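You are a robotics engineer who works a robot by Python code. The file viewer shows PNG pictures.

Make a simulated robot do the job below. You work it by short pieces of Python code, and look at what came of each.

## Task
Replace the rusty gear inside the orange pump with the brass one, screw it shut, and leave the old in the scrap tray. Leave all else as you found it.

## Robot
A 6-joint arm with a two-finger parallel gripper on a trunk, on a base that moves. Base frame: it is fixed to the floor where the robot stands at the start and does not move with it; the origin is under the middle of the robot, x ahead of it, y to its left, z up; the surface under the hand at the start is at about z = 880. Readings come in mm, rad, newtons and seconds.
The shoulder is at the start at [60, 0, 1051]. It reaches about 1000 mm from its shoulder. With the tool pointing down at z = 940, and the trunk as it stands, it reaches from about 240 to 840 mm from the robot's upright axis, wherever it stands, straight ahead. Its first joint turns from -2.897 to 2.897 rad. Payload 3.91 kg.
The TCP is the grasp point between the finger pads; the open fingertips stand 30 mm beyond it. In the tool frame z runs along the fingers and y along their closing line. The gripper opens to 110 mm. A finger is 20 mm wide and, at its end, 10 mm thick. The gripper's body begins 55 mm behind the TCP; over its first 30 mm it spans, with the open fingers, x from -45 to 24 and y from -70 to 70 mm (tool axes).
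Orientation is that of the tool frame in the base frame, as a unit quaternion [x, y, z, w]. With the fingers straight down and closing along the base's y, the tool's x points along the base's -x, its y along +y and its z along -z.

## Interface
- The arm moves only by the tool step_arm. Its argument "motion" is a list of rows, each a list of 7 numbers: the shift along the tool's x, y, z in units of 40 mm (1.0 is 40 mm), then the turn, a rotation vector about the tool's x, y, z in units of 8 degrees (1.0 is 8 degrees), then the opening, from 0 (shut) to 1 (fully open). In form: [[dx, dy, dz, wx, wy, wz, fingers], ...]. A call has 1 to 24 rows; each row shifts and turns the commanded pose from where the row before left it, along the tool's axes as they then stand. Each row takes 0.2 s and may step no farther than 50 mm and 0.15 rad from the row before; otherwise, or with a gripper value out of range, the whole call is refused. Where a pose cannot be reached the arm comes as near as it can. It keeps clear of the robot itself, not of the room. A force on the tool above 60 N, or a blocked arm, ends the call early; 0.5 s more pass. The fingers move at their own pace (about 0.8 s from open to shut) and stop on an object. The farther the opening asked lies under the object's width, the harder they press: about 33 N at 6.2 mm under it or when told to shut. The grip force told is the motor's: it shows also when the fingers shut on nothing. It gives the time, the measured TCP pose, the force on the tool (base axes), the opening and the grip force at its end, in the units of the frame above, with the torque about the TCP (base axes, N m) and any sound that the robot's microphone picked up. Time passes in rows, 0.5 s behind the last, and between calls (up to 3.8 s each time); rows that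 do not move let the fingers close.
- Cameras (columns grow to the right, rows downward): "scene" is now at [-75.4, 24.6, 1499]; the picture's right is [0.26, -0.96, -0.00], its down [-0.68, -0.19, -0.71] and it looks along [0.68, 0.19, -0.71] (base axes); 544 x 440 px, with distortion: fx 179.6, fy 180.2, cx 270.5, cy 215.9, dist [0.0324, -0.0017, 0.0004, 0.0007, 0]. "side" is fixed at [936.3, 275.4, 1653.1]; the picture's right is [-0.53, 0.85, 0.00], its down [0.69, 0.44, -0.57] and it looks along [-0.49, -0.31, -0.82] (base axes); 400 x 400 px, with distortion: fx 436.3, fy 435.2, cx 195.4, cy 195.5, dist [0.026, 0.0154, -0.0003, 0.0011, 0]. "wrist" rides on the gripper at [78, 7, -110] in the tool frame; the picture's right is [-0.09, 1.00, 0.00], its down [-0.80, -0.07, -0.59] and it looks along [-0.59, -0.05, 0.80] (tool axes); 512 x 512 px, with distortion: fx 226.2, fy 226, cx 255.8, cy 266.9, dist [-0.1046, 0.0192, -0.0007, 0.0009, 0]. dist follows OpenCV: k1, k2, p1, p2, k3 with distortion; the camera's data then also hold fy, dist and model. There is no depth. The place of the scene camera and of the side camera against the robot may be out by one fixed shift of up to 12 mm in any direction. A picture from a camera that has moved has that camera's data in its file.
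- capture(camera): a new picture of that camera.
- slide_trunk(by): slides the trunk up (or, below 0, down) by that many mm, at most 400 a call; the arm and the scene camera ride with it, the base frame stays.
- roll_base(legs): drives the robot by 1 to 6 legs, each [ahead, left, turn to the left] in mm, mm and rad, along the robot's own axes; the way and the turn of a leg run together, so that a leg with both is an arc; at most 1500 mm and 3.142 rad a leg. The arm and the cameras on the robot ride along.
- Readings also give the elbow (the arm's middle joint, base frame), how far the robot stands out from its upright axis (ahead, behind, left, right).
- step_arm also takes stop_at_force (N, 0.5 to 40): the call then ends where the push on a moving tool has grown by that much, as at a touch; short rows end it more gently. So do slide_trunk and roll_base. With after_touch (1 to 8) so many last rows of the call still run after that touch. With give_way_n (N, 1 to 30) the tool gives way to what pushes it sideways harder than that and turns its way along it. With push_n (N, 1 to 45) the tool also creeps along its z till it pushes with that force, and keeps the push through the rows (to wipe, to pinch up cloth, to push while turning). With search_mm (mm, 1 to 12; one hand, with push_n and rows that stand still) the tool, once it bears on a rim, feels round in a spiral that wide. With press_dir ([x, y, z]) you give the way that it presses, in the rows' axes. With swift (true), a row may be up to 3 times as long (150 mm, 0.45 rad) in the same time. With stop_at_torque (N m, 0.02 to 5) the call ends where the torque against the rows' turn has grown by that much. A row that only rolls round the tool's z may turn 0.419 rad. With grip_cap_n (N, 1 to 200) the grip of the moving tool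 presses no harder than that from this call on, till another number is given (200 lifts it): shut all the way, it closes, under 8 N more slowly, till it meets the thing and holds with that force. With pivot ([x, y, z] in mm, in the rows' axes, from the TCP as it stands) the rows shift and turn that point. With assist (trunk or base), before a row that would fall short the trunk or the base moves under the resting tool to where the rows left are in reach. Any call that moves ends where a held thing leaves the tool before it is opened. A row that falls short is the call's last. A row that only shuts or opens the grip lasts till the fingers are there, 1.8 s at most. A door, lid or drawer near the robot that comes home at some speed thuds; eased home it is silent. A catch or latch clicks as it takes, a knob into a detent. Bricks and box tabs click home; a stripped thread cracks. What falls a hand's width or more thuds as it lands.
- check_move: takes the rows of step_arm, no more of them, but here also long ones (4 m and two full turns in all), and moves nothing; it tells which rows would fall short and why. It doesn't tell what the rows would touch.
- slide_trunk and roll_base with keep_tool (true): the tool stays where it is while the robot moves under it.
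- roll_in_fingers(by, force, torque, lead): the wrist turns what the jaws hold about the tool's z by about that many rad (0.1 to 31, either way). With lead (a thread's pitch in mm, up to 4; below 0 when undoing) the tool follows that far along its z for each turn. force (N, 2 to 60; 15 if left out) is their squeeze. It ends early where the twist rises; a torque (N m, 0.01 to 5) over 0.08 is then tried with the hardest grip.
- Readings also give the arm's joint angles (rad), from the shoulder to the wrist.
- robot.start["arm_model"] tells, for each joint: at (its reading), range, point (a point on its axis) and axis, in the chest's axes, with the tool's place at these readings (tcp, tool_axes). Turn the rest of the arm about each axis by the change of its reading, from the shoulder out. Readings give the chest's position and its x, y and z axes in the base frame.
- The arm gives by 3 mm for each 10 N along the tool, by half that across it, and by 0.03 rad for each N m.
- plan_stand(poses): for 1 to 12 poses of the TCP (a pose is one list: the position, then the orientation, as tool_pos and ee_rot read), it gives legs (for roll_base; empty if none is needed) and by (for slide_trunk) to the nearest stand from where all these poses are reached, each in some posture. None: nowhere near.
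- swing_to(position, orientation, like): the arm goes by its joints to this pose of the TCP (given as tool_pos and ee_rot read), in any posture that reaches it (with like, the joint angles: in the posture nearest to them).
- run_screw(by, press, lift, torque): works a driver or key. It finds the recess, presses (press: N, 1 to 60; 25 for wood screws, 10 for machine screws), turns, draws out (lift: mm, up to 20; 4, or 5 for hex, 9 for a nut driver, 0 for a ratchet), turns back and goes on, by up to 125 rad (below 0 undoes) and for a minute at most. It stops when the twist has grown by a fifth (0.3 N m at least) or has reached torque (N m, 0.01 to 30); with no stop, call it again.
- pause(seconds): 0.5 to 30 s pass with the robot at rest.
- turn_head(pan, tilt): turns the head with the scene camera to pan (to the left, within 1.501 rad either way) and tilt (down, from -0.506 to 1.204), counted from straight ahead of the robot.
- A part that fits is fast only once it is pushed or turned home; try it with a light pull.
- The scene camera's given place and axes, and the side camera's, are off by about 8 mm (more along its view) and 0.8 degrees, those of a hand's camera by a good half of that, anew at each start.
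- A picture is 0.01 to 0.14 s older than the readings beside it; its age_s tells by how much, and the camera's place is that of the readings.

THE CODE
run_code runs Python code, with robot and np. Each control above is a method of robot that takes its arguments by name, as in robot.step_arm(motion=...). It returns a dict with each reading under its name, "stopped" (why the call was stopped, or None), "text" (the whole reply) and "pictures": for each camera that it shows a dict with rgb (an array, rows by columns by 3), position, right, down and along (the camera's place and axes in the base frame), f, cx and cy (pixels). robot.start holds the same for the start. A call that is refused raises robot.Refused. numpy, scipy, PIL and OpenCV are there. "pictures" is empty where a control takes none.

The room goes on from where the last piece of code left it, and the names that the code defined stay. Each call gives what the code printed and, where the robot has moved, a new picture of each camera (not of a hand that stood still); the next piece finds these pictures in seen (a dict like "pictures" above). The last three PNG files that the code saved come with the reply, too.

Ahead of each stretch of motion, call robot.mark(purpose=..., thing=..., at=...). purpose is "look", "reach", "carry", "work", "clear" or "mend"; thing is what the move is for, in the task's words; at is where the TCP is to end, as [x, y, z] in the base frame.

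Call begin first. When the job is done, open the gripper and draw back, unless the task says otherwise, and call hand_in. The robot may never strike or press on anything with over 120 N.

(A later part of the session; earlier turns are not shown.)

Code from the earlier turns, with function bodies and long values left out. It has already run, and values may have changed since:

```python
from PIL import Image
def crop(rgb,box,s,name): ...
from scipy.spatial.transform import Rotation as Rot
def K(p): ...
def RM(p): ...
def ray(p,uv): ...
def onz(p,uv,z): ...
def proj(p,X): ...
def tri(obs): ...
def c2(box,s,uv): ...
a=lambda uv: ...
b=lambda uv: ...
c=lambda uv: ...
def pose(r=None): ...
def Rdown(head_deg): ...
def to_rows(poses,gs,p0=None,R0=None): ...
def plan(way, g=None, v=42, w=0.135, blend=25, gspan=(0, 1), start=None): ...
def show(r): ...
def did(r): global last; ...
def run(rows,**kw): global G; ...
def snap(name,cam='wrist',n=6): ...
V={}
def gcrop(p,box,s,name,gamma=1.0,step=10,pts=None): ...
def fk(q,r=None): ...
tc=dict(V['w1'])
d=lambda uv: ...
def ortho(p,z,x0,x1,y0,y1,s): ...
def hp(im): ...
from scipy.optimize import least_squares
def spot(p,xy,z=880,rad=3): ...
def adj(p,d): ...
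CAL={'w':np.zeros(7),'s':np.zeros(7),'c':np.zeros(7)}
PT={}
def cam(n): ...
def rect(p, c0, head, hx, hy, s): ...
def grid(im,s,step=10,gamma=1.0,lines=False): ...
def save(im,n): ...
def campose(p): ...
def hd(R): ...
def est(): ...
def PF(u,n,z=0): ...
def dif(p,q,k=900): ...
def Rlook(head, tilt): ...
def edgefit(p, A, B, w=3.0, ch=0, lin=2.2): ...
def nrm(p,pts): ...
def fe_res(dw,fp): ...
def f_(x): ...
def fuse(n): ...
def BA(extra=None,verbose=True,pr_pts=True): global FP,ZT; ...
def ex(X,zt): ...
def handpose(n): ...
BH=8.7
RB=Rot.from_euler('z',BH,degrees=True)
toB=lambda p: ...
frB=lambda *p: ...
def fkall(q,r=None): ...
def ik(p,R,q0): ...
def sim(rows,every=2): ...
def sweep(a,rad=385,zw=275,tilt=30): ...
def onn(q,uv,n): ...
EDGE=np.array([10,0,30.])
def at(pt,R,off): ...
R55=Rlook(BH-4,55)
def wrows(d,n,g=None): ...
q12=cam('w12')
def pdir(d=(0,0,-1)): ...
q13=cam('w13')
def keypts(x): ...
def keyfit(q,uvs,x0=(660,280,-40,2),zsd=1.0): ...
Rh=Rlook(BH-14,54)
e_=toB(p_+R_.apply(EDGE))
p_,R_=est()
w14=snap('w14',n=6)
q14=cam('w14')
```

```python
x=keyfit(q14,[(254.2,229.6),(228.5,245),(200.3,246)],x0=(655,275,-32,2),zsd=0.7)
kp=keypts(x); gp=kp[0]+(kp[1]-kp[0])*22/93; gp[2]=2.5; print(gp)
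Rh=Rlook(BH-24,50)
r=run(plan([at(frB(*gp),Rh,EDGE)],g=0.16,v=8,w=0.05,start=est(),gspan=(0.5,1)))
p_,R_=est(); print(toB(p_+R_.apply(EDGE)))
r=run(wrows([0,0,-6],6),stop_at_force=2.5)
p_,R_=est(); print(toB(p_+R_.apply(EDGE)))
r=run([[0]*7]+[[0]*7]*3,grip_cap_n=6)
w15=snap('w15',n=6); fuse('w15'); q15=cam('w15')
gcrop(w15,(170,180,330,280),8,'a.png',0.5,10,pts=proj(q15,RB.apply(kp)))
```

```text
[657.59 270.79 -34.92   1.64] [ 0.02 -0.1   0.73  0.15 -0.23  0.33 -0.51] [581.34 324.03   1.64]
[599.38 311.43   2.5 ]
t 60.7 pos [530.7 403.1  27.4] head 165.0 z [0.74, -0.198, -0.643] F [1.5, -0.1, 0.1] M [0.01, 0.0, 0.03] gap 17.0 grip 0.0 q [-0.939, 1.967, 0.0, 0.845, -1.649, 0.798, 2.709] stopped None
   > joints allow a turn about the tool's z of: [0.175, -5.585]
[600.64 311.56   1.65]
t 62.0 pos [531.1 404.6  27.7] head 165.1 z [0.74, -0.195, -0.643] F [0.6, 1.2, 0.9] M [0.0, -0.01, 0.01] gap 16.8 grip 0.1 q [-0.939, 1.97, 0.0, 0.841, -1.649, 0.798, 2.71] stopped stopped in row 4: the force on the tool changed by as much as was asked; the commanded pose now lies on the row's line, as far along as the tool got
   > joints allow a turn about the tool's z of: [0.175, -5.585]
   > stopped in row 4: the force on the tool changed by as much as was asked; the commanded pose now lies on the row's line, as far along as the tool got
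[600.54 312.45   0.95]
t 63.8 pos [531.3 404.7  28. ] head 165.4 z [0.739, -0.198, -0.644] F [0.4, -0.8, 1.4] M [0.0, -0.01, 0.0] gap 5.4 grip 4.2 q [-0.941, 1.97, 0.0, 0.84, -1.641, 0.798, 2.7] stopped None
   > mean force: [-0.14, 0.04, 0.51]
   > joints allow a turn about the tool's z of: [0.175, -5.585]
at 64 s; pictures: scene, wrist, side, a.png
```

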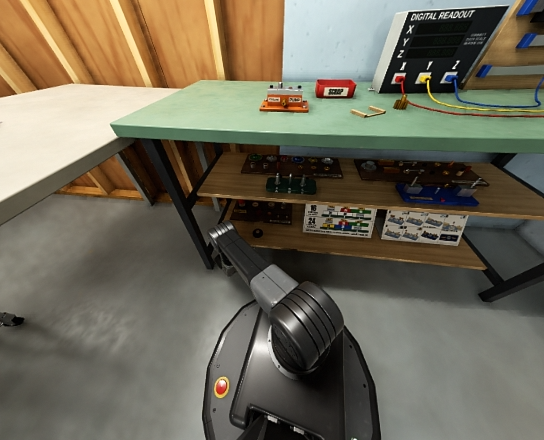

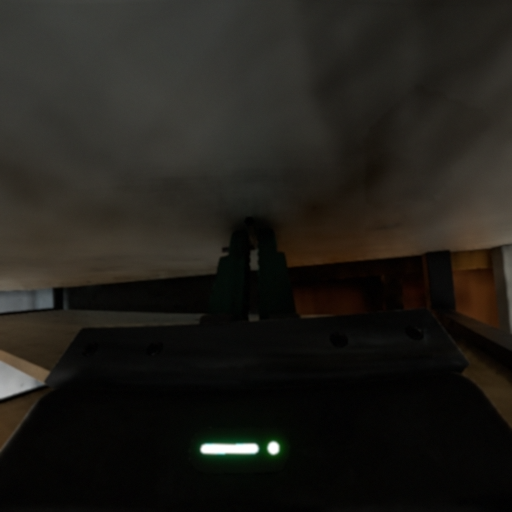

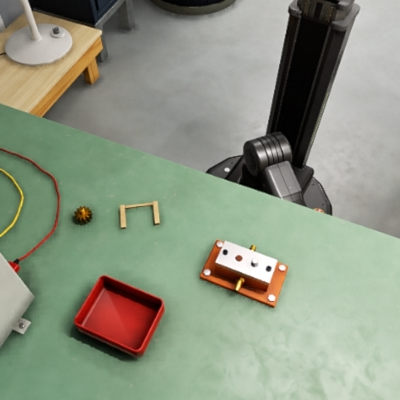

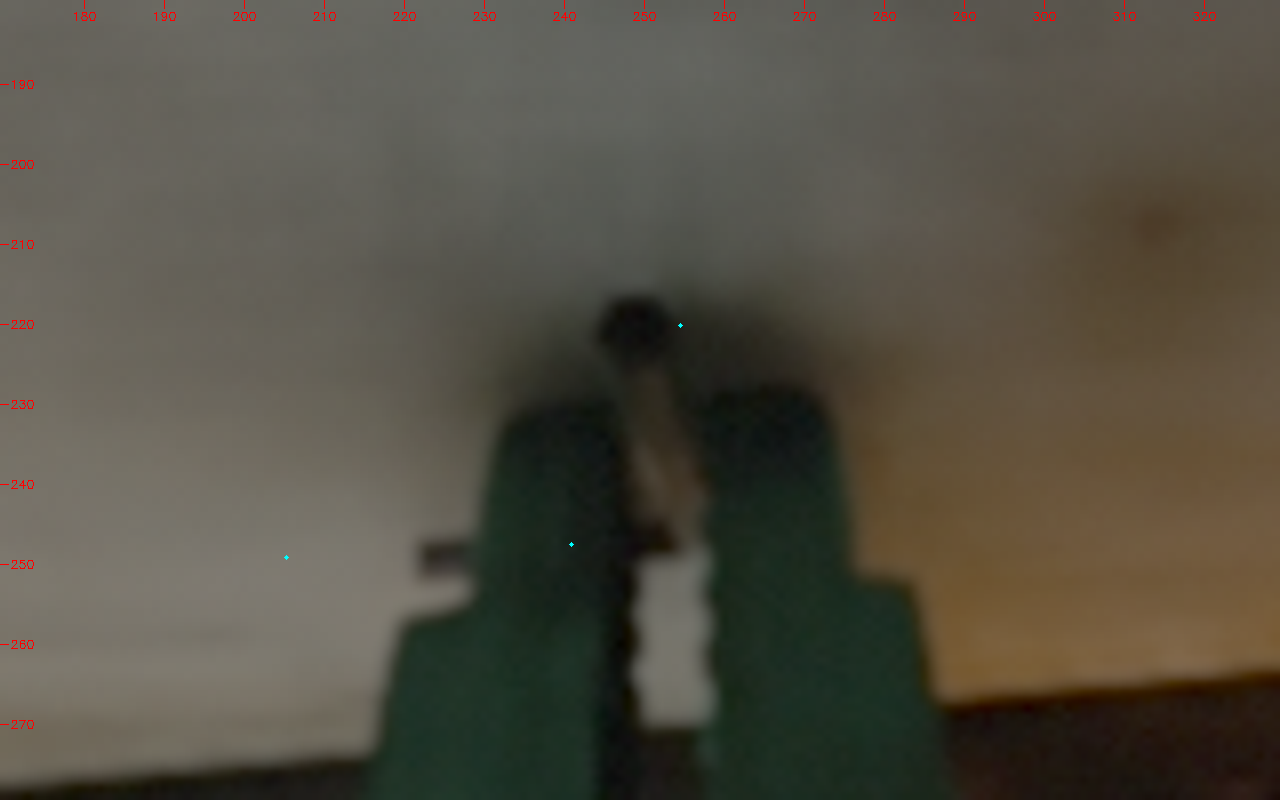

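```python
way=[at(frB(545,320,2.5),Rlook(BH-24,46),EDGE),at(frB(452,335,2.5),Rlook(BH-28,22),EDGE)]
rows=plan(way,v=10,w=0.05,start=est()); sim(rows,4)
robot.mark(purpose='mend',thing='hex key',at=way[-1][0].tolist())
r=run(rows)
p_,R_=est(); print(toB(p_+R_.apply(EDGE)))
w16=snap('w16',n=6); fuse('w16'); q16=cam('w16')
gcrop(w16,(170,180,330,300),8,'a.png',0.5,10)
```

```text
3 [-0.98  1.93  0.94 -1.64  0.77  2.78] elb [344. 302. 512.] j4 [331. 289. 388.] wr [414. 385. 168.] hand n<584 t<429 z>2 r>526
7 [-1.01  1.87  1.06 -1.6   0.67  2.82] elb [336. 316. 537.] j4 [320. 297. 414.] wr [393. 384. 188.] hand n<544 t<431 z>2 r>502
11 [-1.03  1.81  1.16 -1.49  0.49  2.8 ] elb [334. 324. 565.] j4 [315. 301. 443.] wr [386. 378. 212.] hand n<503 t<430 z>2 r>483
14 [-1.04  1.78  1.21 -1.39  0.38  2.74] elb [331. 328. 578.] j4 [311. 302. 457.] wr [383. 372. 224.] hand n<485 t<429 z>2 r>472
t 67.3 pos [393.9 400.4  32.4] head 160.5 z [0.352, -0.12, -0.928] F [0.4, 0.1, -0.3] M [0.0, -0.03, 0.02] gap 5.4 grip 4.2 q [-1.042, 1.778, 0.0, 1.213, -1.395, 0.379, 2.749] stopped None
   > joints allow a turn about the tool's z of: [0.175, -5.76]
[452.1  335.23   0.8 ]
at 67 s; pictures: scene, wrist, side, a.png
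```

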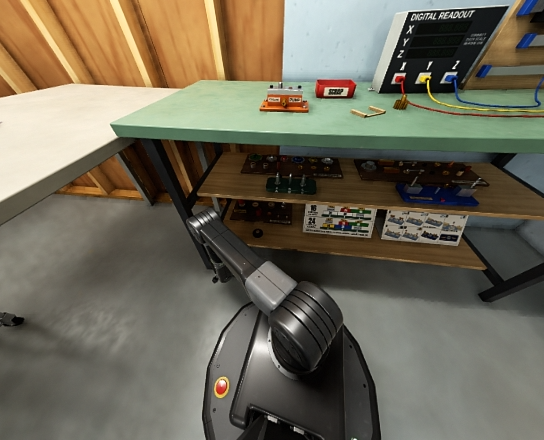

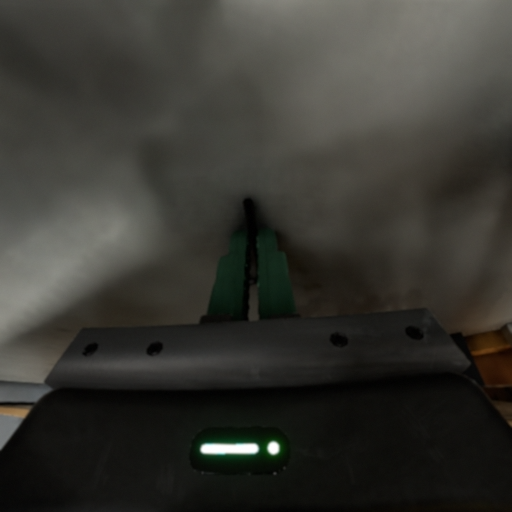

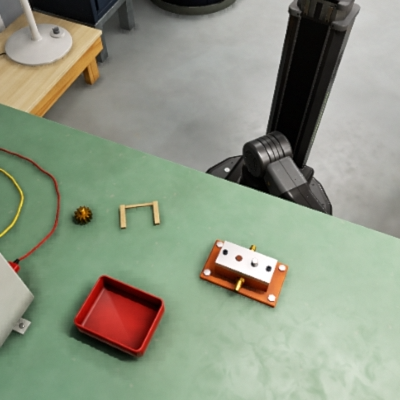

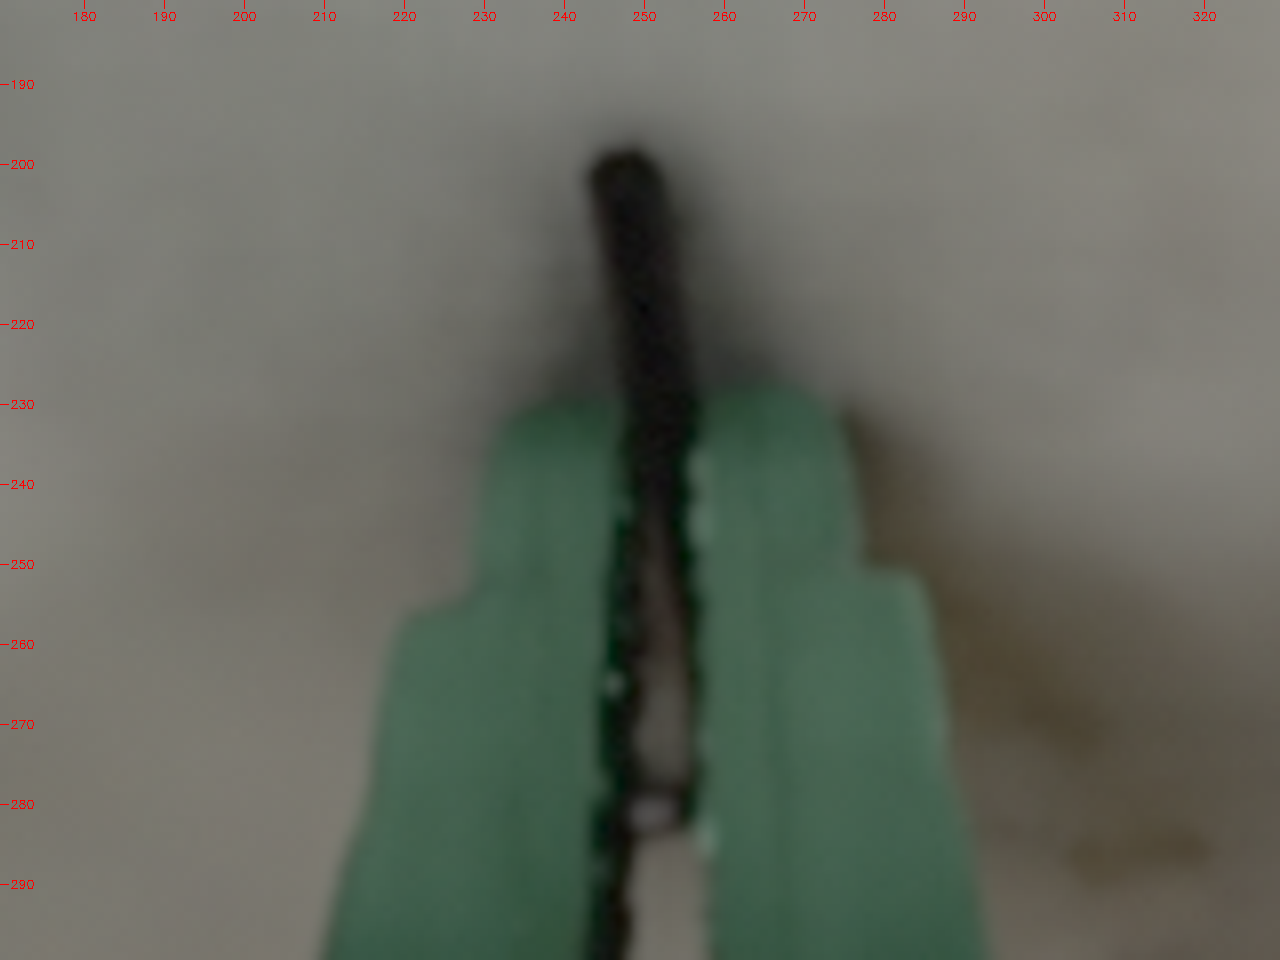

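```python
EDGE2=np.array([-10,0,30.]); HK=BH-28
def tcam(): return adj(tc,CAL['w'])
def ony(uv,y=0):
    o,d=ray(tcam(),uv); return o+d*(y-o[1])/d[1]
print('tip on floor',toB(onz(q16,(247.7,202.5),2)), handpose('w16')[1].inv().apply(onz(q16,(247.7,202.5),2)-handpose('w16')[0]))
E1=frB(438,338,1.2); E2=E1+Rlook(HK,0).apply([-20,0,0])
way=[at(E1,Rlook(HK,0),EDGE)]
rows=plan(way,v=6,w=0.05,start=est()); sim(rows,3)
r=run(rows); p_,R_=est(); print(toB(p_+R_.apply(EDGE)))
w17=snap('w17',n=4); fuse('w17')
E2=p_+R_.apply(EDGE2)
way=[at(E2,Rlook(HK,-9),EDGE2),at(E2,Rlook(HK,-18),EDGE2)]
rows=plan(way,v=6,w=0.04,start=est()); sim(rows,3)
if not r['stopped']:
    r=run([[0]*7]*2+rows,push_n=3.5); p_,R_=est(); print(toB(p_+R_.apply(EDGE2)))
w18=snap('w18',n=4); fuse('w18')
def pair(names,box,s,fn,gamma=0.5,step=10):
    ims=[]
    for n in names: gcrop(V[n],box,s,fn,gamma,step); ims.append(np.array(Image.open(fn)))
    save(np.hstack(ims),fn)
pair(['w17','w18'],(200,180,300,330),7,'a.png')
```

```text
tip on floor [431.28 346.21   2.  ] [31.4  -0.16 20.13]
2 [-1.02  1.76  1.21 -1.18  0.28  2.52] elb [338. 323. 583.] j4 [318. 300. 462.] wr [402. 360. 230.] hand n<490 t<422 z>0 r>475
5 [-1.03  1.75  1.12 -0.46  0.26  1.81] elb [334. 327. 588.] j4 [322. 312. 464.] wr [426. 346. 235.] hand n<496 t<414 z>1 r>479
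8 [-1.    1.75  1.04  0.    0.36  1.33] elb [345. 317. 591.] j4 [341. 313. 466.] wr [446. 334. 236.] hand n<500 t<407 z>1 r>484
t 69.8 pos [390.1 398.8  33. ] head 160.7 z [-0.001, -0.004, -1.0] F [1.1, -0.4, -0.2] M [-0.03, 0.0, 0.02] gap 4.0 grip 32.6 q [-1.002, 1.742, 0.0, 1.035, 0.0, 0.367, 1.34] stopped None
   > joints allow a turn about the tool's z of: [1.571, -4.363]
[437.7  338.79   3.3 ]
2 [-0.96  1.74  0.98  0.21  0.46  1.1 ] elb [359. 305. 592.] j4 [360. 306. 467.] wr [466. 325. 238.] hand n<512 t<404 z>3 r>488
5 [-0.9   1.75  0.91  0.38  0.58  0.91] elb [375. 288. 588.] j4 [382. 293. 463.] wr [491. 311. 235.] hand n<527 t<399 z>3 r>493
8 [-0.86  1.77  0.85  0.46  0.7   0.81] elb [388. 273. 581.] j4 [399. 282. 456.] wr [511. 301. 230.] hand n<539 t<395 z>3 r>497
t 72.3 pos [400.2 395.   31.1] head 161.0 z [-0.289, 0.103, -0.952] F [-0.4, 0.1, 3.7] M [-0.04, -0.02, -0.01] gap 4.8 grip 7.6 q [-0.859, 1.775, 0.0, 0.838, 0.463, 0.698, 0.808] stopped None
   > joints allow a turn about the tool's z of: [2.094, -3.84]
[455.1  329.53   0.03]
at 72 s; pictures: scene, wrist, side, a.png
```

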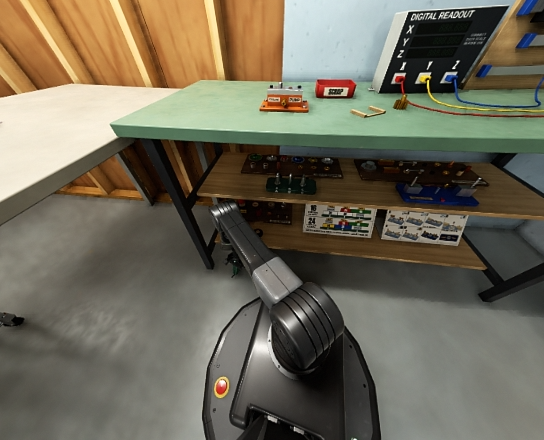

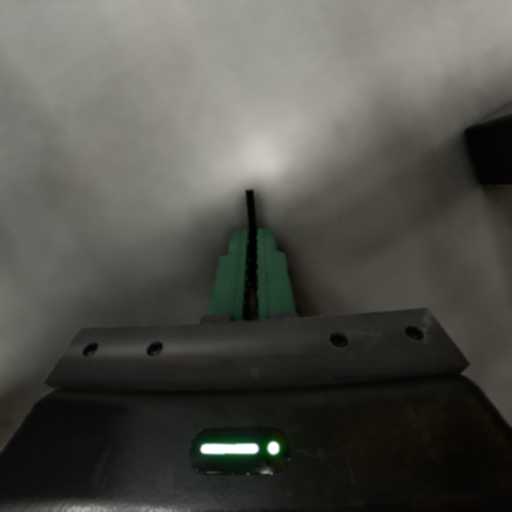

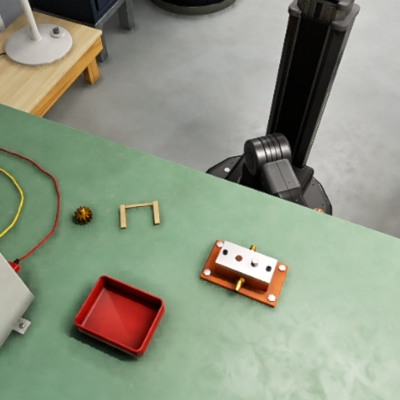

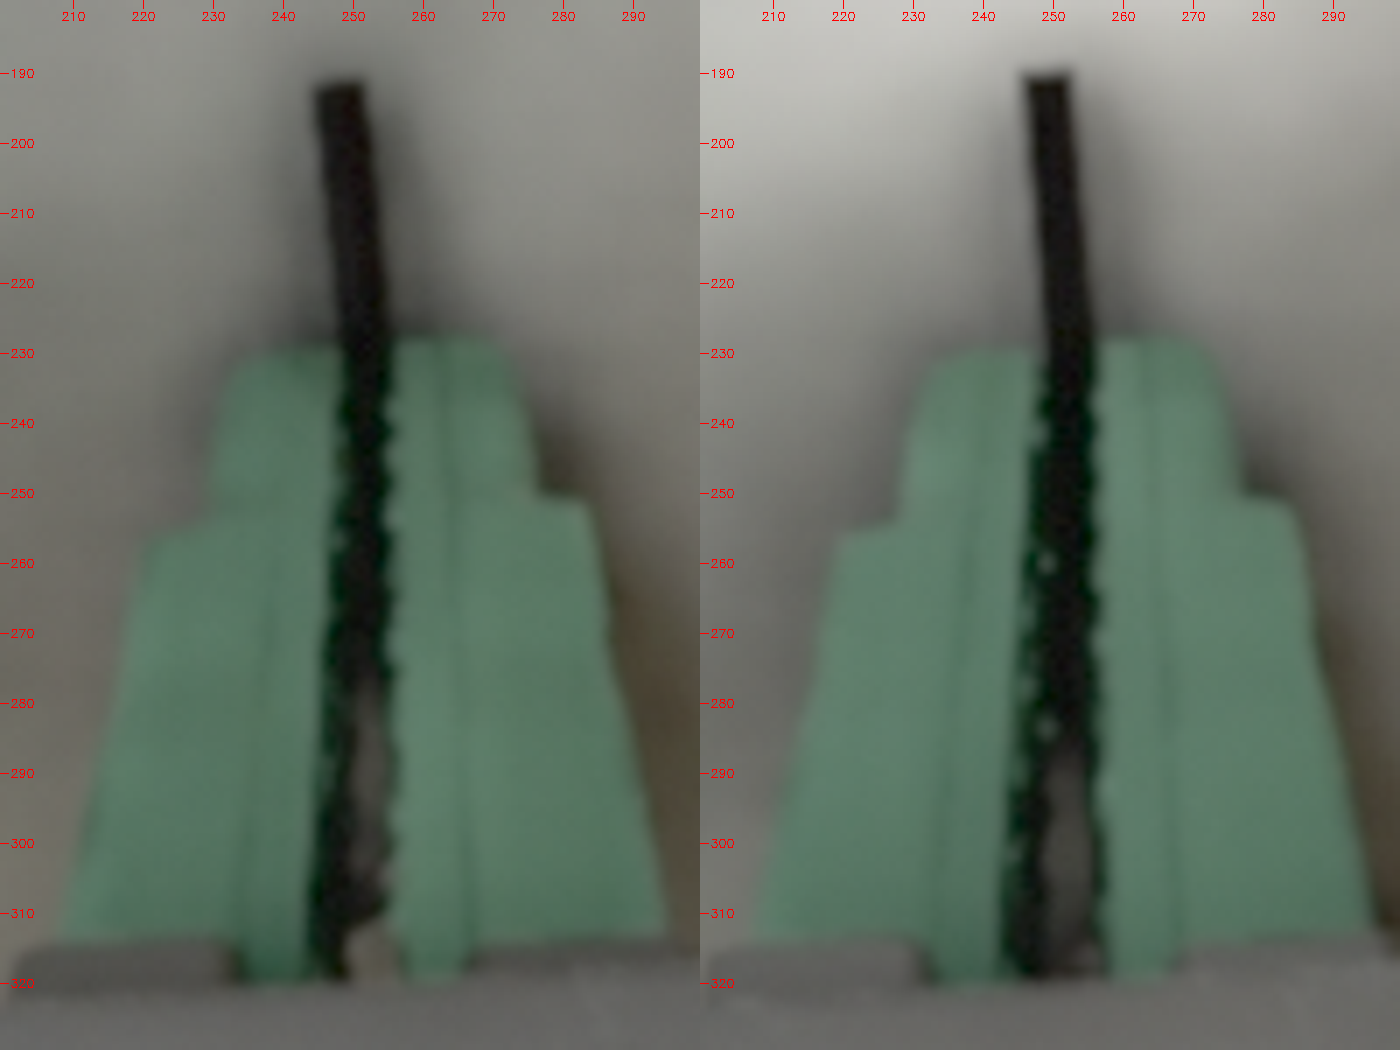

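```python
p_,R_=est(); E2=p_+R_.apply(EDGE2); E1=E2+Rlook(HK,0).apply([20,0,0])
way=[at(E2,Rlook(HK,-9),EDGE2),at(E2,Rlook(HK,0),EDGE2),at(E1,Rlook(HK,7),EDGE),at(E1,Rlook(HK,14),EDGE)]
rows=plan(way,v=6,w=0.04,start=est(),blend=0.1)
r=run(rows+[[0]*7],push_n=6); p_,R_=est(); print(toB(p_+R_.apply(EDGE)))
w19=snap('w19',n=6); fuse('w19')
pair(['w18','w19'],(190,180,300,330),7,'a.png')
```

```text
t 75.8 pos [384.1 400.4  32.1] head 160.4 z [0.223, -0.075, -0.972] F [-0.2, 2.6, 8.1] M [0.04, 0.04, -0.03] gap 4.8 grip 7.4 q [-1.038, 1.761, 0.0, 1.213, -1.112, 0.26, 2.473] stopped None
   > joints allow a turn about the tool's z of: [0.524, -5.585]
[438.1  338.91   0.42]
at 76 s; pictures: scene, wrist, side, a.png
```

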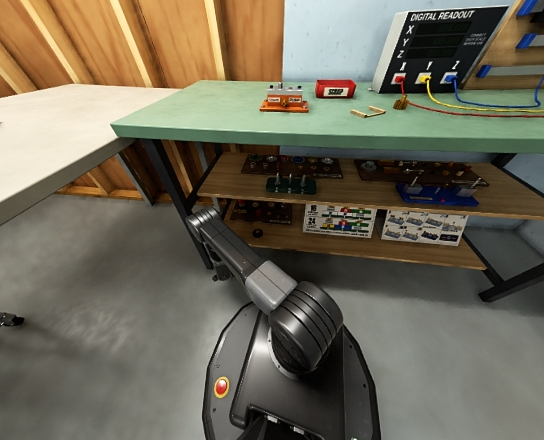

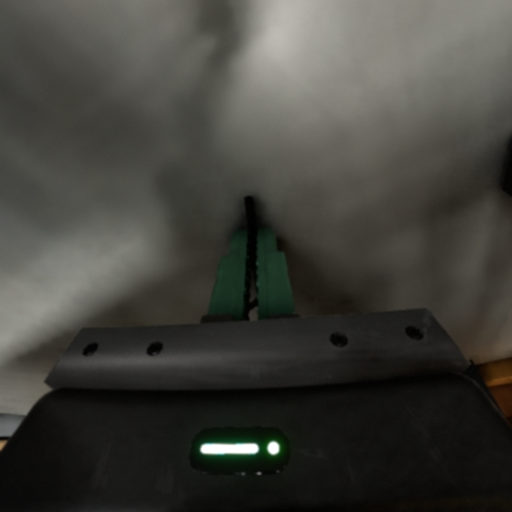

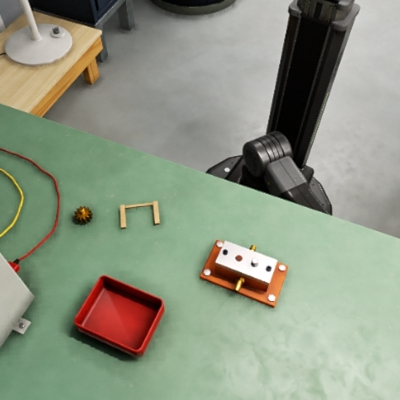

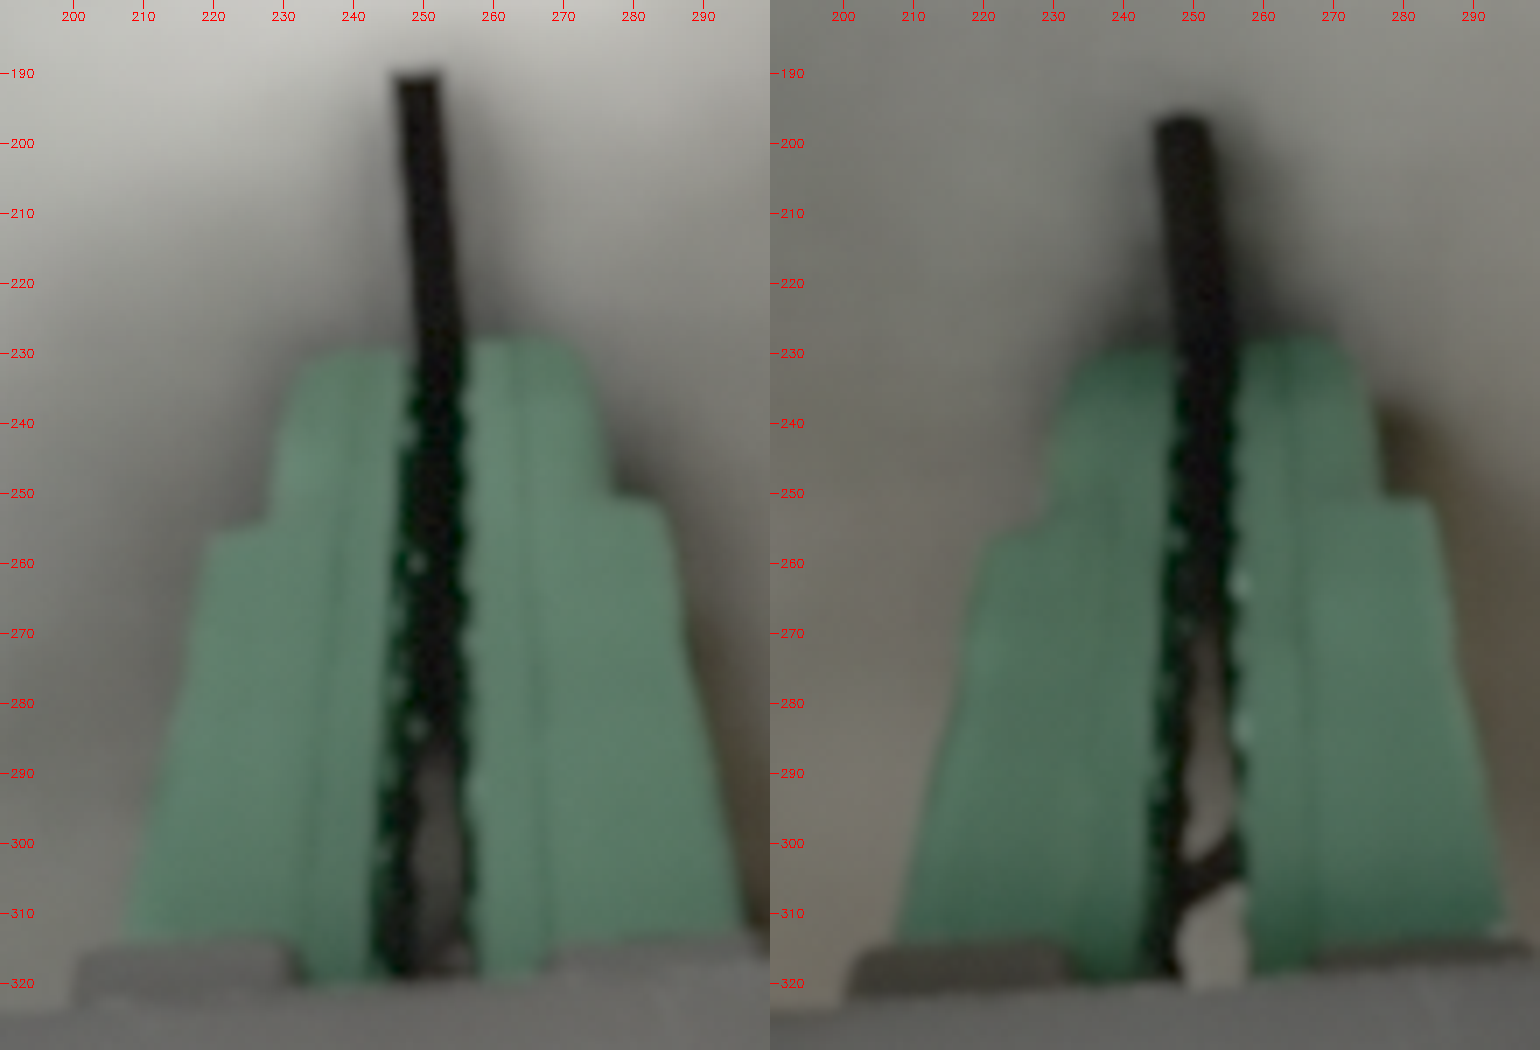

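```python
def inhand(tipuv,benduv,tip=None,tipx=None):
    o,d=ray(tcam(),tipuv)
    if tip is None: tip=o+d*(tipx-o[0])/d[0]
    o,d=ray(tcam(),benduv); b_=(o-tip)@d; s=-b_+np.sqrt(b_*b_-((o-tip)@(o-tip)-93**2)); B=o+s*d
    zz=lambda x:tip[2]+(B[2]-tip[2])*(x-tip[0])/(B[0]-tip[0])
    print('tip',tip,'bend',B,'depth at +x,-x: %.1f %.1f'%(30-zz(10),30-zz(-10))); return tip,B
p_,R_=handpose('w19')
for z in(2.4,2.9,3.4):
    tip=R_.inv().apply(onz(cam('w19'),(248.3,198.5),z)-p_)
    for v in(299,301,303): inhand((248.3,198.5),(258,v),tip)
```

```text
tip [32.81  0.27 22.44] bend [-58.95  -1.79  37.48] depth at +x,-x: 3.8 0.5
tip [32.81  0.27 22.44] bend [-59.26  -1.84  35.43] depth at +x,-x: 4.3 1.5
tip [32.81  0.27 22.44] bend [-59.52  -1.88  33.37] depth at +x,-x: 4.9 2.5
tip [33.    0.3  21.88] bend [-58.7   -1.77  37.22] depth at +x,-x: 4.3 0.9
tip [33.    0.3  21.88] bend [-59.01  -1.82  35.18] depth at +x,-x: 4.8 1.9
tip [33.    0.3  21.88] bend [-59.29  -1.86  33.13] depth at +x,-x: 5.3 2.9
tip [33.2   0.34 21.31] bend [-58.45  -1.75  36.97] depth at +x,-x: 4.7 1.3
tip [33.2   0.34 21.31] bend [-58.77  -1.8   34.94] depth at +x,-x: 5.2 2.3
tip [33.2   0.34 21.31] bend [-59.05  -1.85  32.9 ] depth at +x,-x: 5.8 3.3
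at 76 s; pictures: none, as the robot has not moved
```

```python
r=run(wrows([0,0,12],4)); w20=snap('w20',n=8)
r=did(robot.pause(seconds=6)); w21=snap('w21',n=8)
for n in('w19','w20','w21'):
    print(n,edgefit(V[n],(246.5,196.5),(250,196.2),ch=1).mean(0),edgefit(V[n],(250.5,309),(254.5,306.5),ch=0).mean(0))
pair(['w20','w21'],(190,180,300,330),7,'a.png')
```

```text
t 76.9 pos [384.  400.5  40.9] head 160.4 z [0.223, -0.077, -0.972] F [1.0, -0.2, 0.5] M [-0.01, 0.03, -0.02] gap 4.9 grip 7.3 q [-1.038, 1.737, 0.0, 1.243, -1.126, 0.258, 2.487] stopped None
   > joints allow a turn about the tool's z of: [0.524, -5.585]
t 82.9 pos [384.  400.6  40.8] head 160.4 z [0.225, -0.077, -0.971] F [0.9, 0.7, -0.1] M [0.0, 0.03, 0.01] gap 4.9 grip 7.5 q [-1.038, 1.737, 0.0, 1.243, -1.126, 0.258, 2.487] stopped None
   > mean force: [-0.05, -0.05, -0.13]
w19 [248.11 194.76] [252.92 308.43]
w20 [248.13 194.9 ] [252.87 308.34]
w21 [248.13 194.91] [252.89 308.37]
at 83 s; pictures: scene, wrist, side, a.png
```

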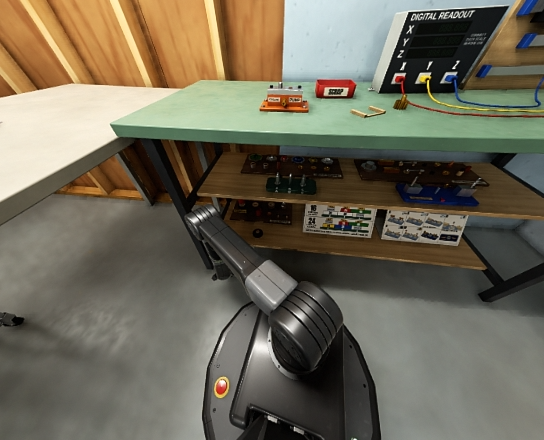

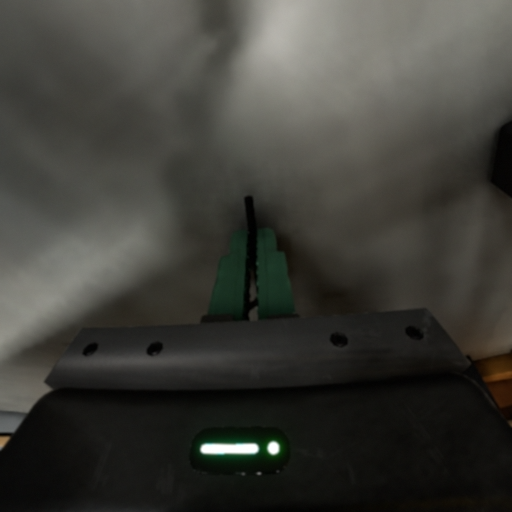

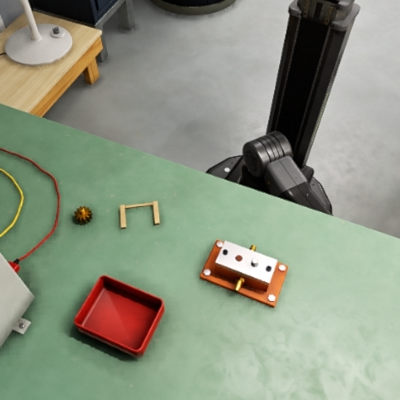

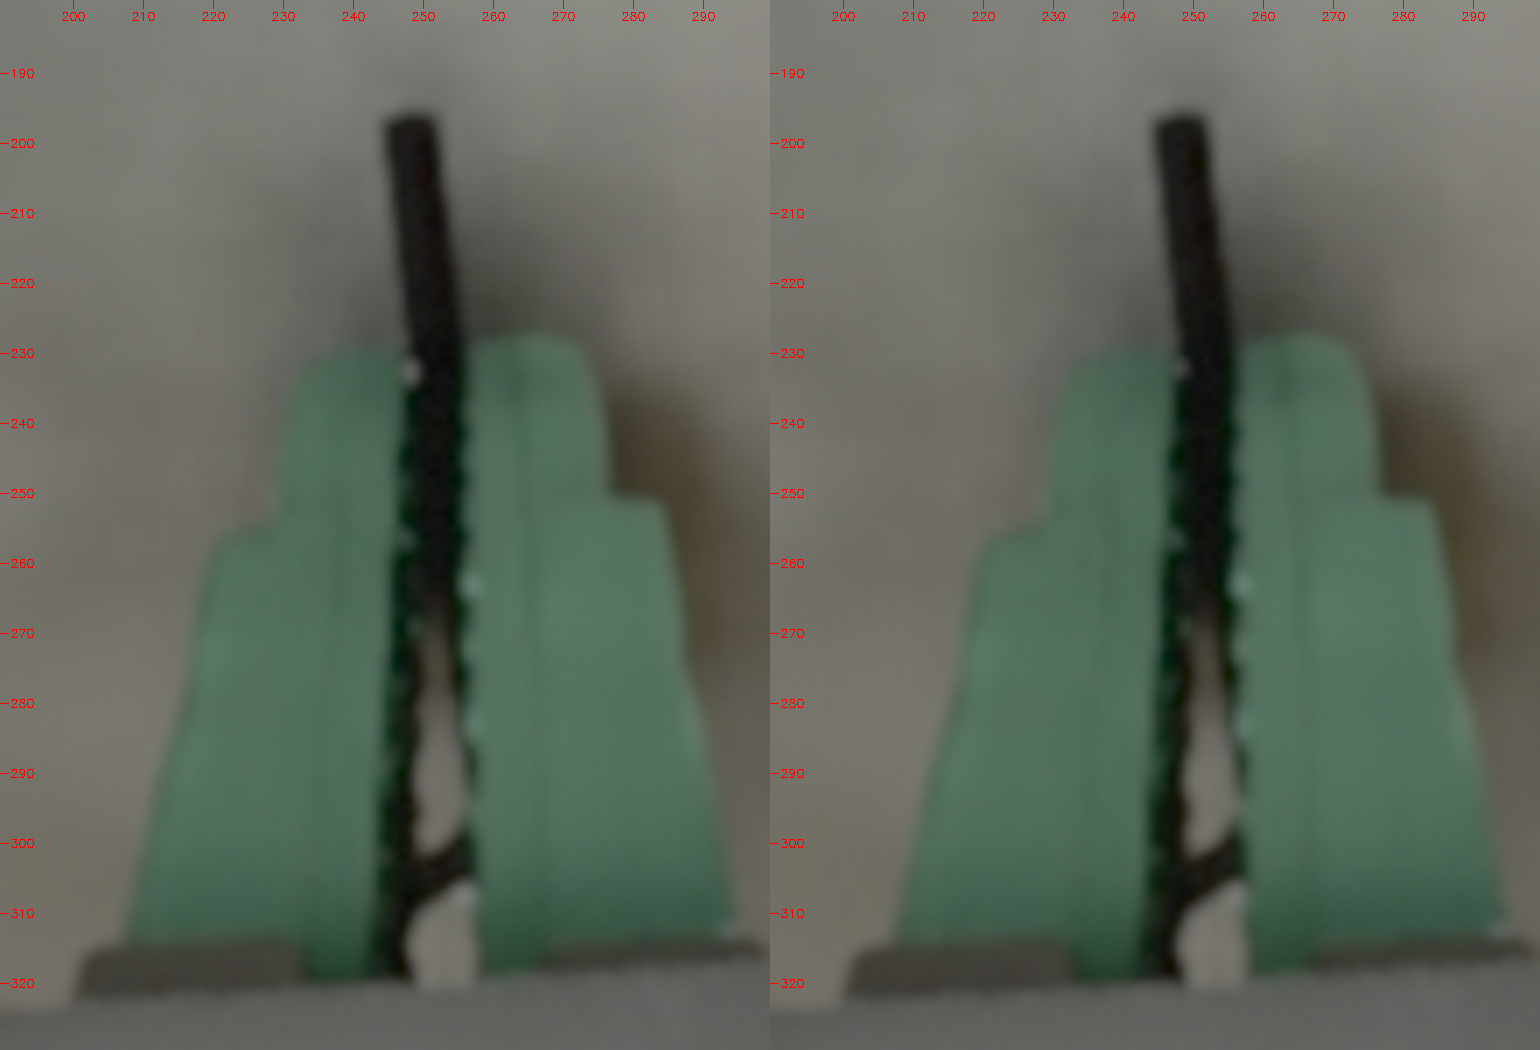

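```python
def sweepR(a,rad=385,zw=275,tilt=26):
    R=Rlook(a-95,tilt); w=np.array([60+rad*np.cos(np.radians(a)),rad*np.sin(np.radians(a)),zw]); return w+R.apply([0,0,205]),R
way=[sweepR(40,440,270,22),sweepR(20,400),sweepR(5),sweepR(-10),sweepR(-25,400),sweepR(-40,440,285),sweepR(-55,490,320),sweepR(-68,520,400,15)]
rows=plan(way,v=32,w=0.10,start=est()); print(len(rows)); sim(rows,4)
ck=robot.check_move(motion=rows[:24])['text']; print(ck)
```

```text
33
3 [-0.85  1.69  1.42 -1.48  0.32  3.01] elb [391. 271. 616.] j4 [355. 242. 499.] wr [415. 284. 257.] hand n<513 t<350 z>30 r>433
7 [-0.62  1.66  1.54 -1.62  0.4   3.29] elb [445. 188. 631.] j4 [395. 163. 519.] wr [439. 188. 270.] hand n<534 t<254 z>50 r>407
11 [-0.33  1.65  1.62 -1.78  0.46  3.43] elb [485.  68. 633.] j4 [422.  57. 525.] wr [451.  76. 274.] hand n<531 t<134 z>58 r>387
15 [ 0.    1.66  1.65 -1.87  0.48  3.52] elb [487. -73. 631.] j4 [419. -63. 526.] wr [442. -47. 274.] hand n<507 t<9 z>58 r>373
19 [ 0.33  1.65  1.64 -1.84  0.47  3.49] elb [ 443. -206.  632.] j4 [ 383. -175.  526.] wr [ 413. -171.  274.] hand n<465 t<-119 z>58 r>373
23 [ 0.61  1.63  1.57 -1.63  0.45  3.29] elb [ 371. -306.  640.] j4 [ 330. -266.  529.] wr [ 368. -297.  280.] hand n<424 t<-253 z>64 r>397
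27 [ 0.84  1.58  1.48 -1.28  0.47  2.96] elb [ 294. -367.  665.] j4 [ 272. -333.  546.] wr [ 302. -413.  307.] hand n<362 t<-358 z>92 r>433
31 [ 1.06  1.42  1.43 -0.71  0.45  2.43] elb [ 207. -396.  733.] j4 [ 202. -383.  609.] wr [ 196. -505.  387.] hand n<271 t<-437 z>159 r>464
32 [ 1.08  1.39  1.42 -0.61  0.46  2.33] elb [ 196. -398.  743.] j4 [ 192. -389.  618.] wr [ 180. -515.  399.] hand n<258 t<-446 z>169 r>468
would fall short: row 6, 8, 10, 13, 17 (row 6: joint 6 at its end (1 is at the shoulder); short by 21.0 mm and 0.07 rad; another posture of the arm reaches the last pose; with assist the robot looks for a place from which the rows are in reach)
at 83 s; pictures: scene, wrist, side
```

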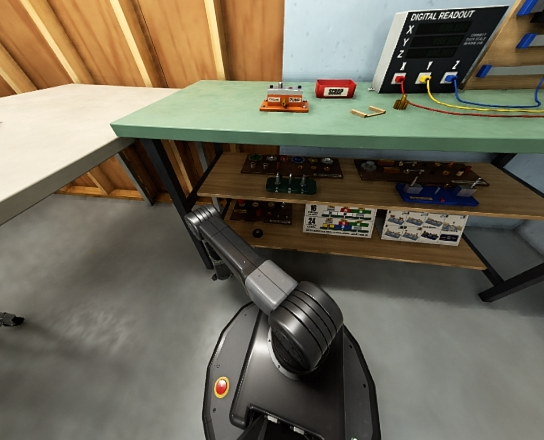

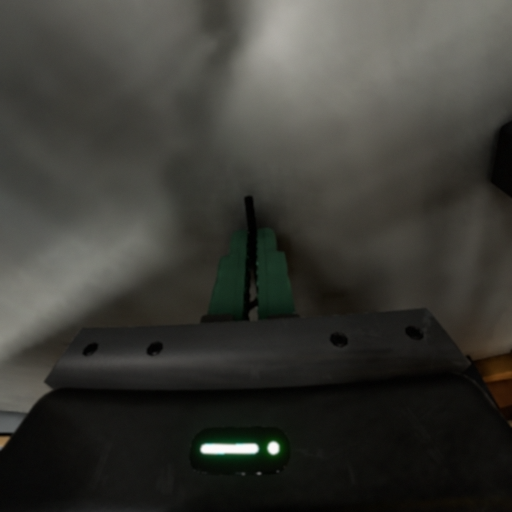

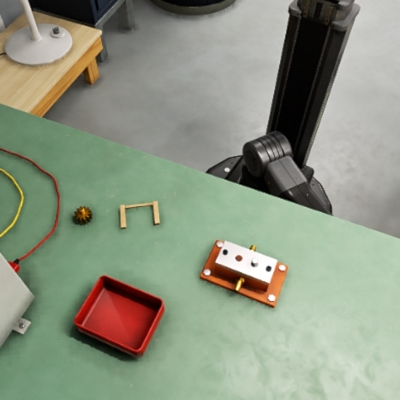

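```python
def rz(w,deg): return (w[0],w[1]*Rot.from_euler('z',deg,degrees=True))
way=[rz(sweepR(40,445,270,22),-18),rz(sweepR(20,405),-38),rz(sweepR(5,395),-42),rz(sweepR(-10,395),-42),rz(sweepR(-25,410),-40),rz(sweepR(-40,450,285),-35),rz(sweepR(-55,490,320),-35),rz(sweepR(-68,520,400,10),-35)]
rows=plan(way,v=32,w=0.11,start=est()); print(len(rows)); sim(rows,4)
ck=robot.check_move(motion=rows[:24])['text']; print(ck)
if 'every row is in reach' in ck:
    robot.mark(purpose='mend',thing='hex key',at=way[-1][0].tolist())
    r=run(rows); print(r['elbow'],r['stands out'])
```

```text
33
3 [-0.84  1.69  1.42 -1.43  0.32  2.79] elb [393. 269. 617.] j4 [358. 240. 500.] wr [420. 280. 258.] hand n<512 t<337 z>31 r>435
7 [-0.6   1.65  1.54 -1.6   0.4   2.86] elb [449. 180. 631.] j4 [399. 156. 519.] wr [445. 180. 271.] hand n<532 t<232 z>49 r>407
11 [-0.31  1.65  1.61 -1.76  0.46  2.75] elb [486.  60. 633.] j4 [424.  50. 525.] wr [456.  68. 274.] hand n<530 t<112 z>55 r>393
15 [ 0.02  1.65  1.63 -1.82  0.47  2.73] elb [486. -78. 632.] j4 [420. -67. 525.] wr [450. -56. 274.] hand n<514 t<-1 z>55 r>383
19 [ 0.33  1.65  1.62 -1.78  0.46  2.71] elb [ 442. -207.  633.] j4 [ 385. -178.  525.] wr [ 420. -181.  274.] hand n<471 t<-116 z>55 r>385
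23 [ 0.61  1.63  1.54 -1.56  0.45  2.58] elb [ 373. -304.  640.] j4 [ 334. -267.  527.] wr [ 374. -306.  280.] hand n<413 t<-235 z>62 r>407
27 [ 0.84  1.58  1.47 -1.26  0.47  2.32] elb [ 294. -367.  665.] j4 [ 273. -334.  546.] wr [ 303. -416.  308.] hand n<335 t<-344 z>89 r>436
31 [ 1.04  1.41  1.41 -0.56  0.41  1.68] elb [ 211. -394.  734.] j4 [ 207. -384.  609.] wr [ 196. -505.  388.] hand n<263 t<-433 z>154 r>464
32 [ 1.07  1.39  1.39 -0.42  0.43  1.55] elb [ 200. -396.  744.] j4 [ 198. -390.  618.] wr [ 180. -515.  399.] hand n<253 t<-443 z>164 r>468
every row is in reach
t 88.2 pos [ 358.  -316.9   96.3] head 90.1 z [-0.274, -0.339, -0.9] F [-1.0, 0.2, -0.7] M [0.02, -0.01, 0.01] gap 4.9 grip 8.0 q [0.609, 1.628, 0.0, 1.555, -1.588, 0.452, 2.606] stopped None
   > joints allow a turn about the tool's z of: [0.349, -5.585]
t 90.5 pos [ 224.5 -489.7  195.8] head 52.5 z [-0.16, -0.049, -0.986] F [-0.5, 0.1, -0.4] M [0.01, -0.02, 0.01] gap 4.9 grip 7.3 q [1.068, 1.388, 0.0, 1.403, -0.419, 0.419, 1.553] stopped None
   > joints allow a turn about the tool's z of: [1.396, -4.538]
[257.1, -359.7, 745.9] [354.0, 280.0, 280.0, 542.0]
at 90 s; pictures: scene, wrist, side
```

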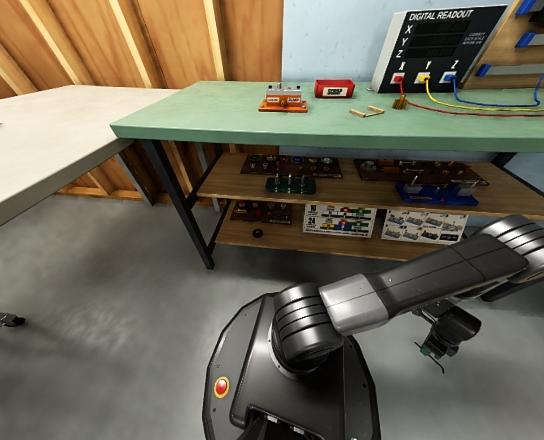

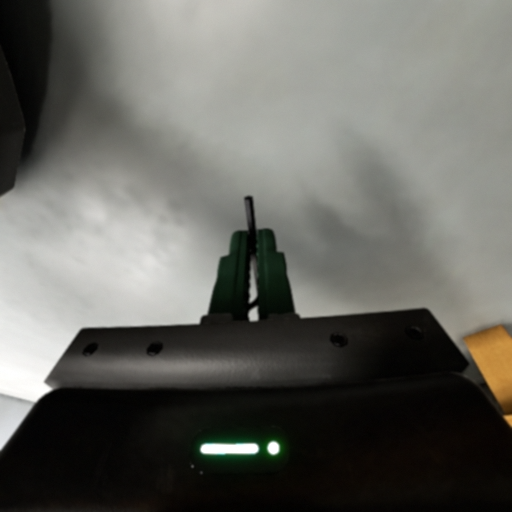

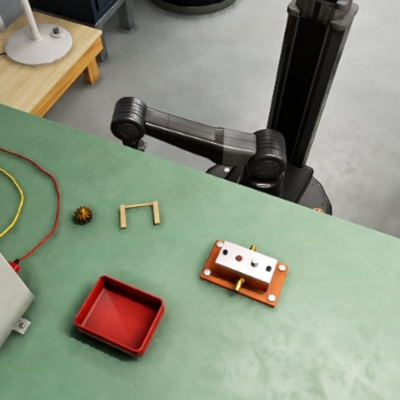

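```python
r=did(robot.slide_trunk(by=400))
PC=np.mean([PT[k] for k in('c1','c2','c3','c4')],0); d_=PT['c2']+PT['c3']-PT['c1']-PT['c4']; PH=np.degrees(np.arctan2(d_[1],d_[0])); print(PC,PH)
BEND=np.array([-59.3,0,34.]); Rs=Rlook(PH-180,7.5)
way=[(np.array([250,-470,800.]),Rdown(65)),(np.array([290,-420,1010.]),Rdown(75)),(np.array([480,-130,1010.]),Rdown(88)),(PF(-50,-17,75),Rs),at(PF(-71,-17,27),Rs,BEND)]
rows=plan(way,v=36,w=0.1,start=est(),blend=60); print(len(rows)); sim(rows,5)
if not r['stopped']:
    robot.mark(purpose='carry',thing='hex key',at=at(PF(-71,-17,5),Rs,BEND)[0].tolist())
    r=run(rows)
    w22=snap('w22',n=6); fuse('w22'); q=cam('w22')
    gcrop(w22,(170,140,340,330),6,'a.png',0.8,10,pts=proj(q,[PF(u,n) for u in(-52,52) for n in(-25,25)]+[PF(-42,0,6),PF(42,0,6)]))
    s5=snap('s5','side'); p_,R_=est(); gcrop(s5,(180,190,300,310),8,'b.png',0.7,10,pts=proj(cam('s5'),p_+R_.apply([BEND,[33,0,22],BEND+[-2,-28.6,-16.4]])))
```

```text
t 95.9 pos [ 224.4 -491.9  594.8] head 52.4 z [-0.161, -0.047, -0.986] F [0.1, 0.4, -0.8] M [0.01, -0.01, 0.0] gap 4.9 grip 7.6 q [1.066, 1.386, 0.0, 1.405, -0.421, 0.417, 1.557] stopped None
[575.92 170.97 930.06] 98.52981053084244
32
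4 [ 1.06  1.03  1.52 -0.07  0.6   1.06] elb [ 180. -330. 1282.] j4 [ 188. -351. 1158.] wr [ 177. -505.  958.] hand n<252 t<-422 z>722 r>464
9 [0.99 0.67 1.55 0.   0.93 0.92] elb [ 155. -216. 1385.] j4 [ 181. -272. 1276.] wr [ 204. -477. 1129.] hand n<277 t<-386 z>894 r>450
14 [0.75 0.45 1.6  0.   1.09 1.03] elb [ 149. -122. 1425.] j4 [ 198. -183. 1328.] wr [ 283. -394. 1215.] hand n<357 t<-299 z>980 r>414
19 [0.33 0.42 1.65 0.   1.07 1.33] elb [ 172.  -68. 1430.] j4 [ 241. -104. 1331.] wr [ 402. -262. 1215.] hand n<475 t<-164 z>980 r>405
24 [-0.07  0.49  1.55 -0.05  1.1   1.64] elb [ 218.  -23. 1419.] j4 [ 297.  -29. 1322.] wr [ 511. -112. 1213.] hand n<583 t<-17 z>978 r>452
29 [-0.38  0.68  1.28 -0.13  1.21  1.86] elb [ 284.   43. 1382.] j4 [ 370.   63. 1292.] wr [ 608.   52. 1207.] hand n<678 t<140 z>973 r>538
31 [-0.46  0.73  1.26 -0.13  1.19  1.94] elb [ 296.   66. 1371.] j4 [ 377.   92. 1278.] wr [ 613.  100. 1186.] hand n<683 t<187 z>952 r>546
t 101.8 pos [ 505.2  -70.1 1006. ] head 90.5 z [0.002, -0.03, -1.0] F [0.6, -0.1, -0.9] M [-0.02, 0.02, -0.02] gap 4.9 grip 7.2 q [-0.003, 0.466, 0.0, 1.593, -0.033, 1.082, 1.581] stopped None
   > joints allow a turn about the tool's z of: [1.396, -4.538]
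t 104.6 pos [589.  168.8 978.1] head 98.5 z [0.018, -0.129, -0.992] F [0.2, -0.5, -0.6] M [-0.03, 0.02, 0.02] gap 4.9 grip 7.2 q [-0.471, 0.723, 0.0, 1.283, -0.136, 1.182, 1.95] stopped None
   > joints allow a turn about the tool's z of: [1.047, -4.887]
at 105 s; pictures: scene, wrist, side, a.png, b.png
```

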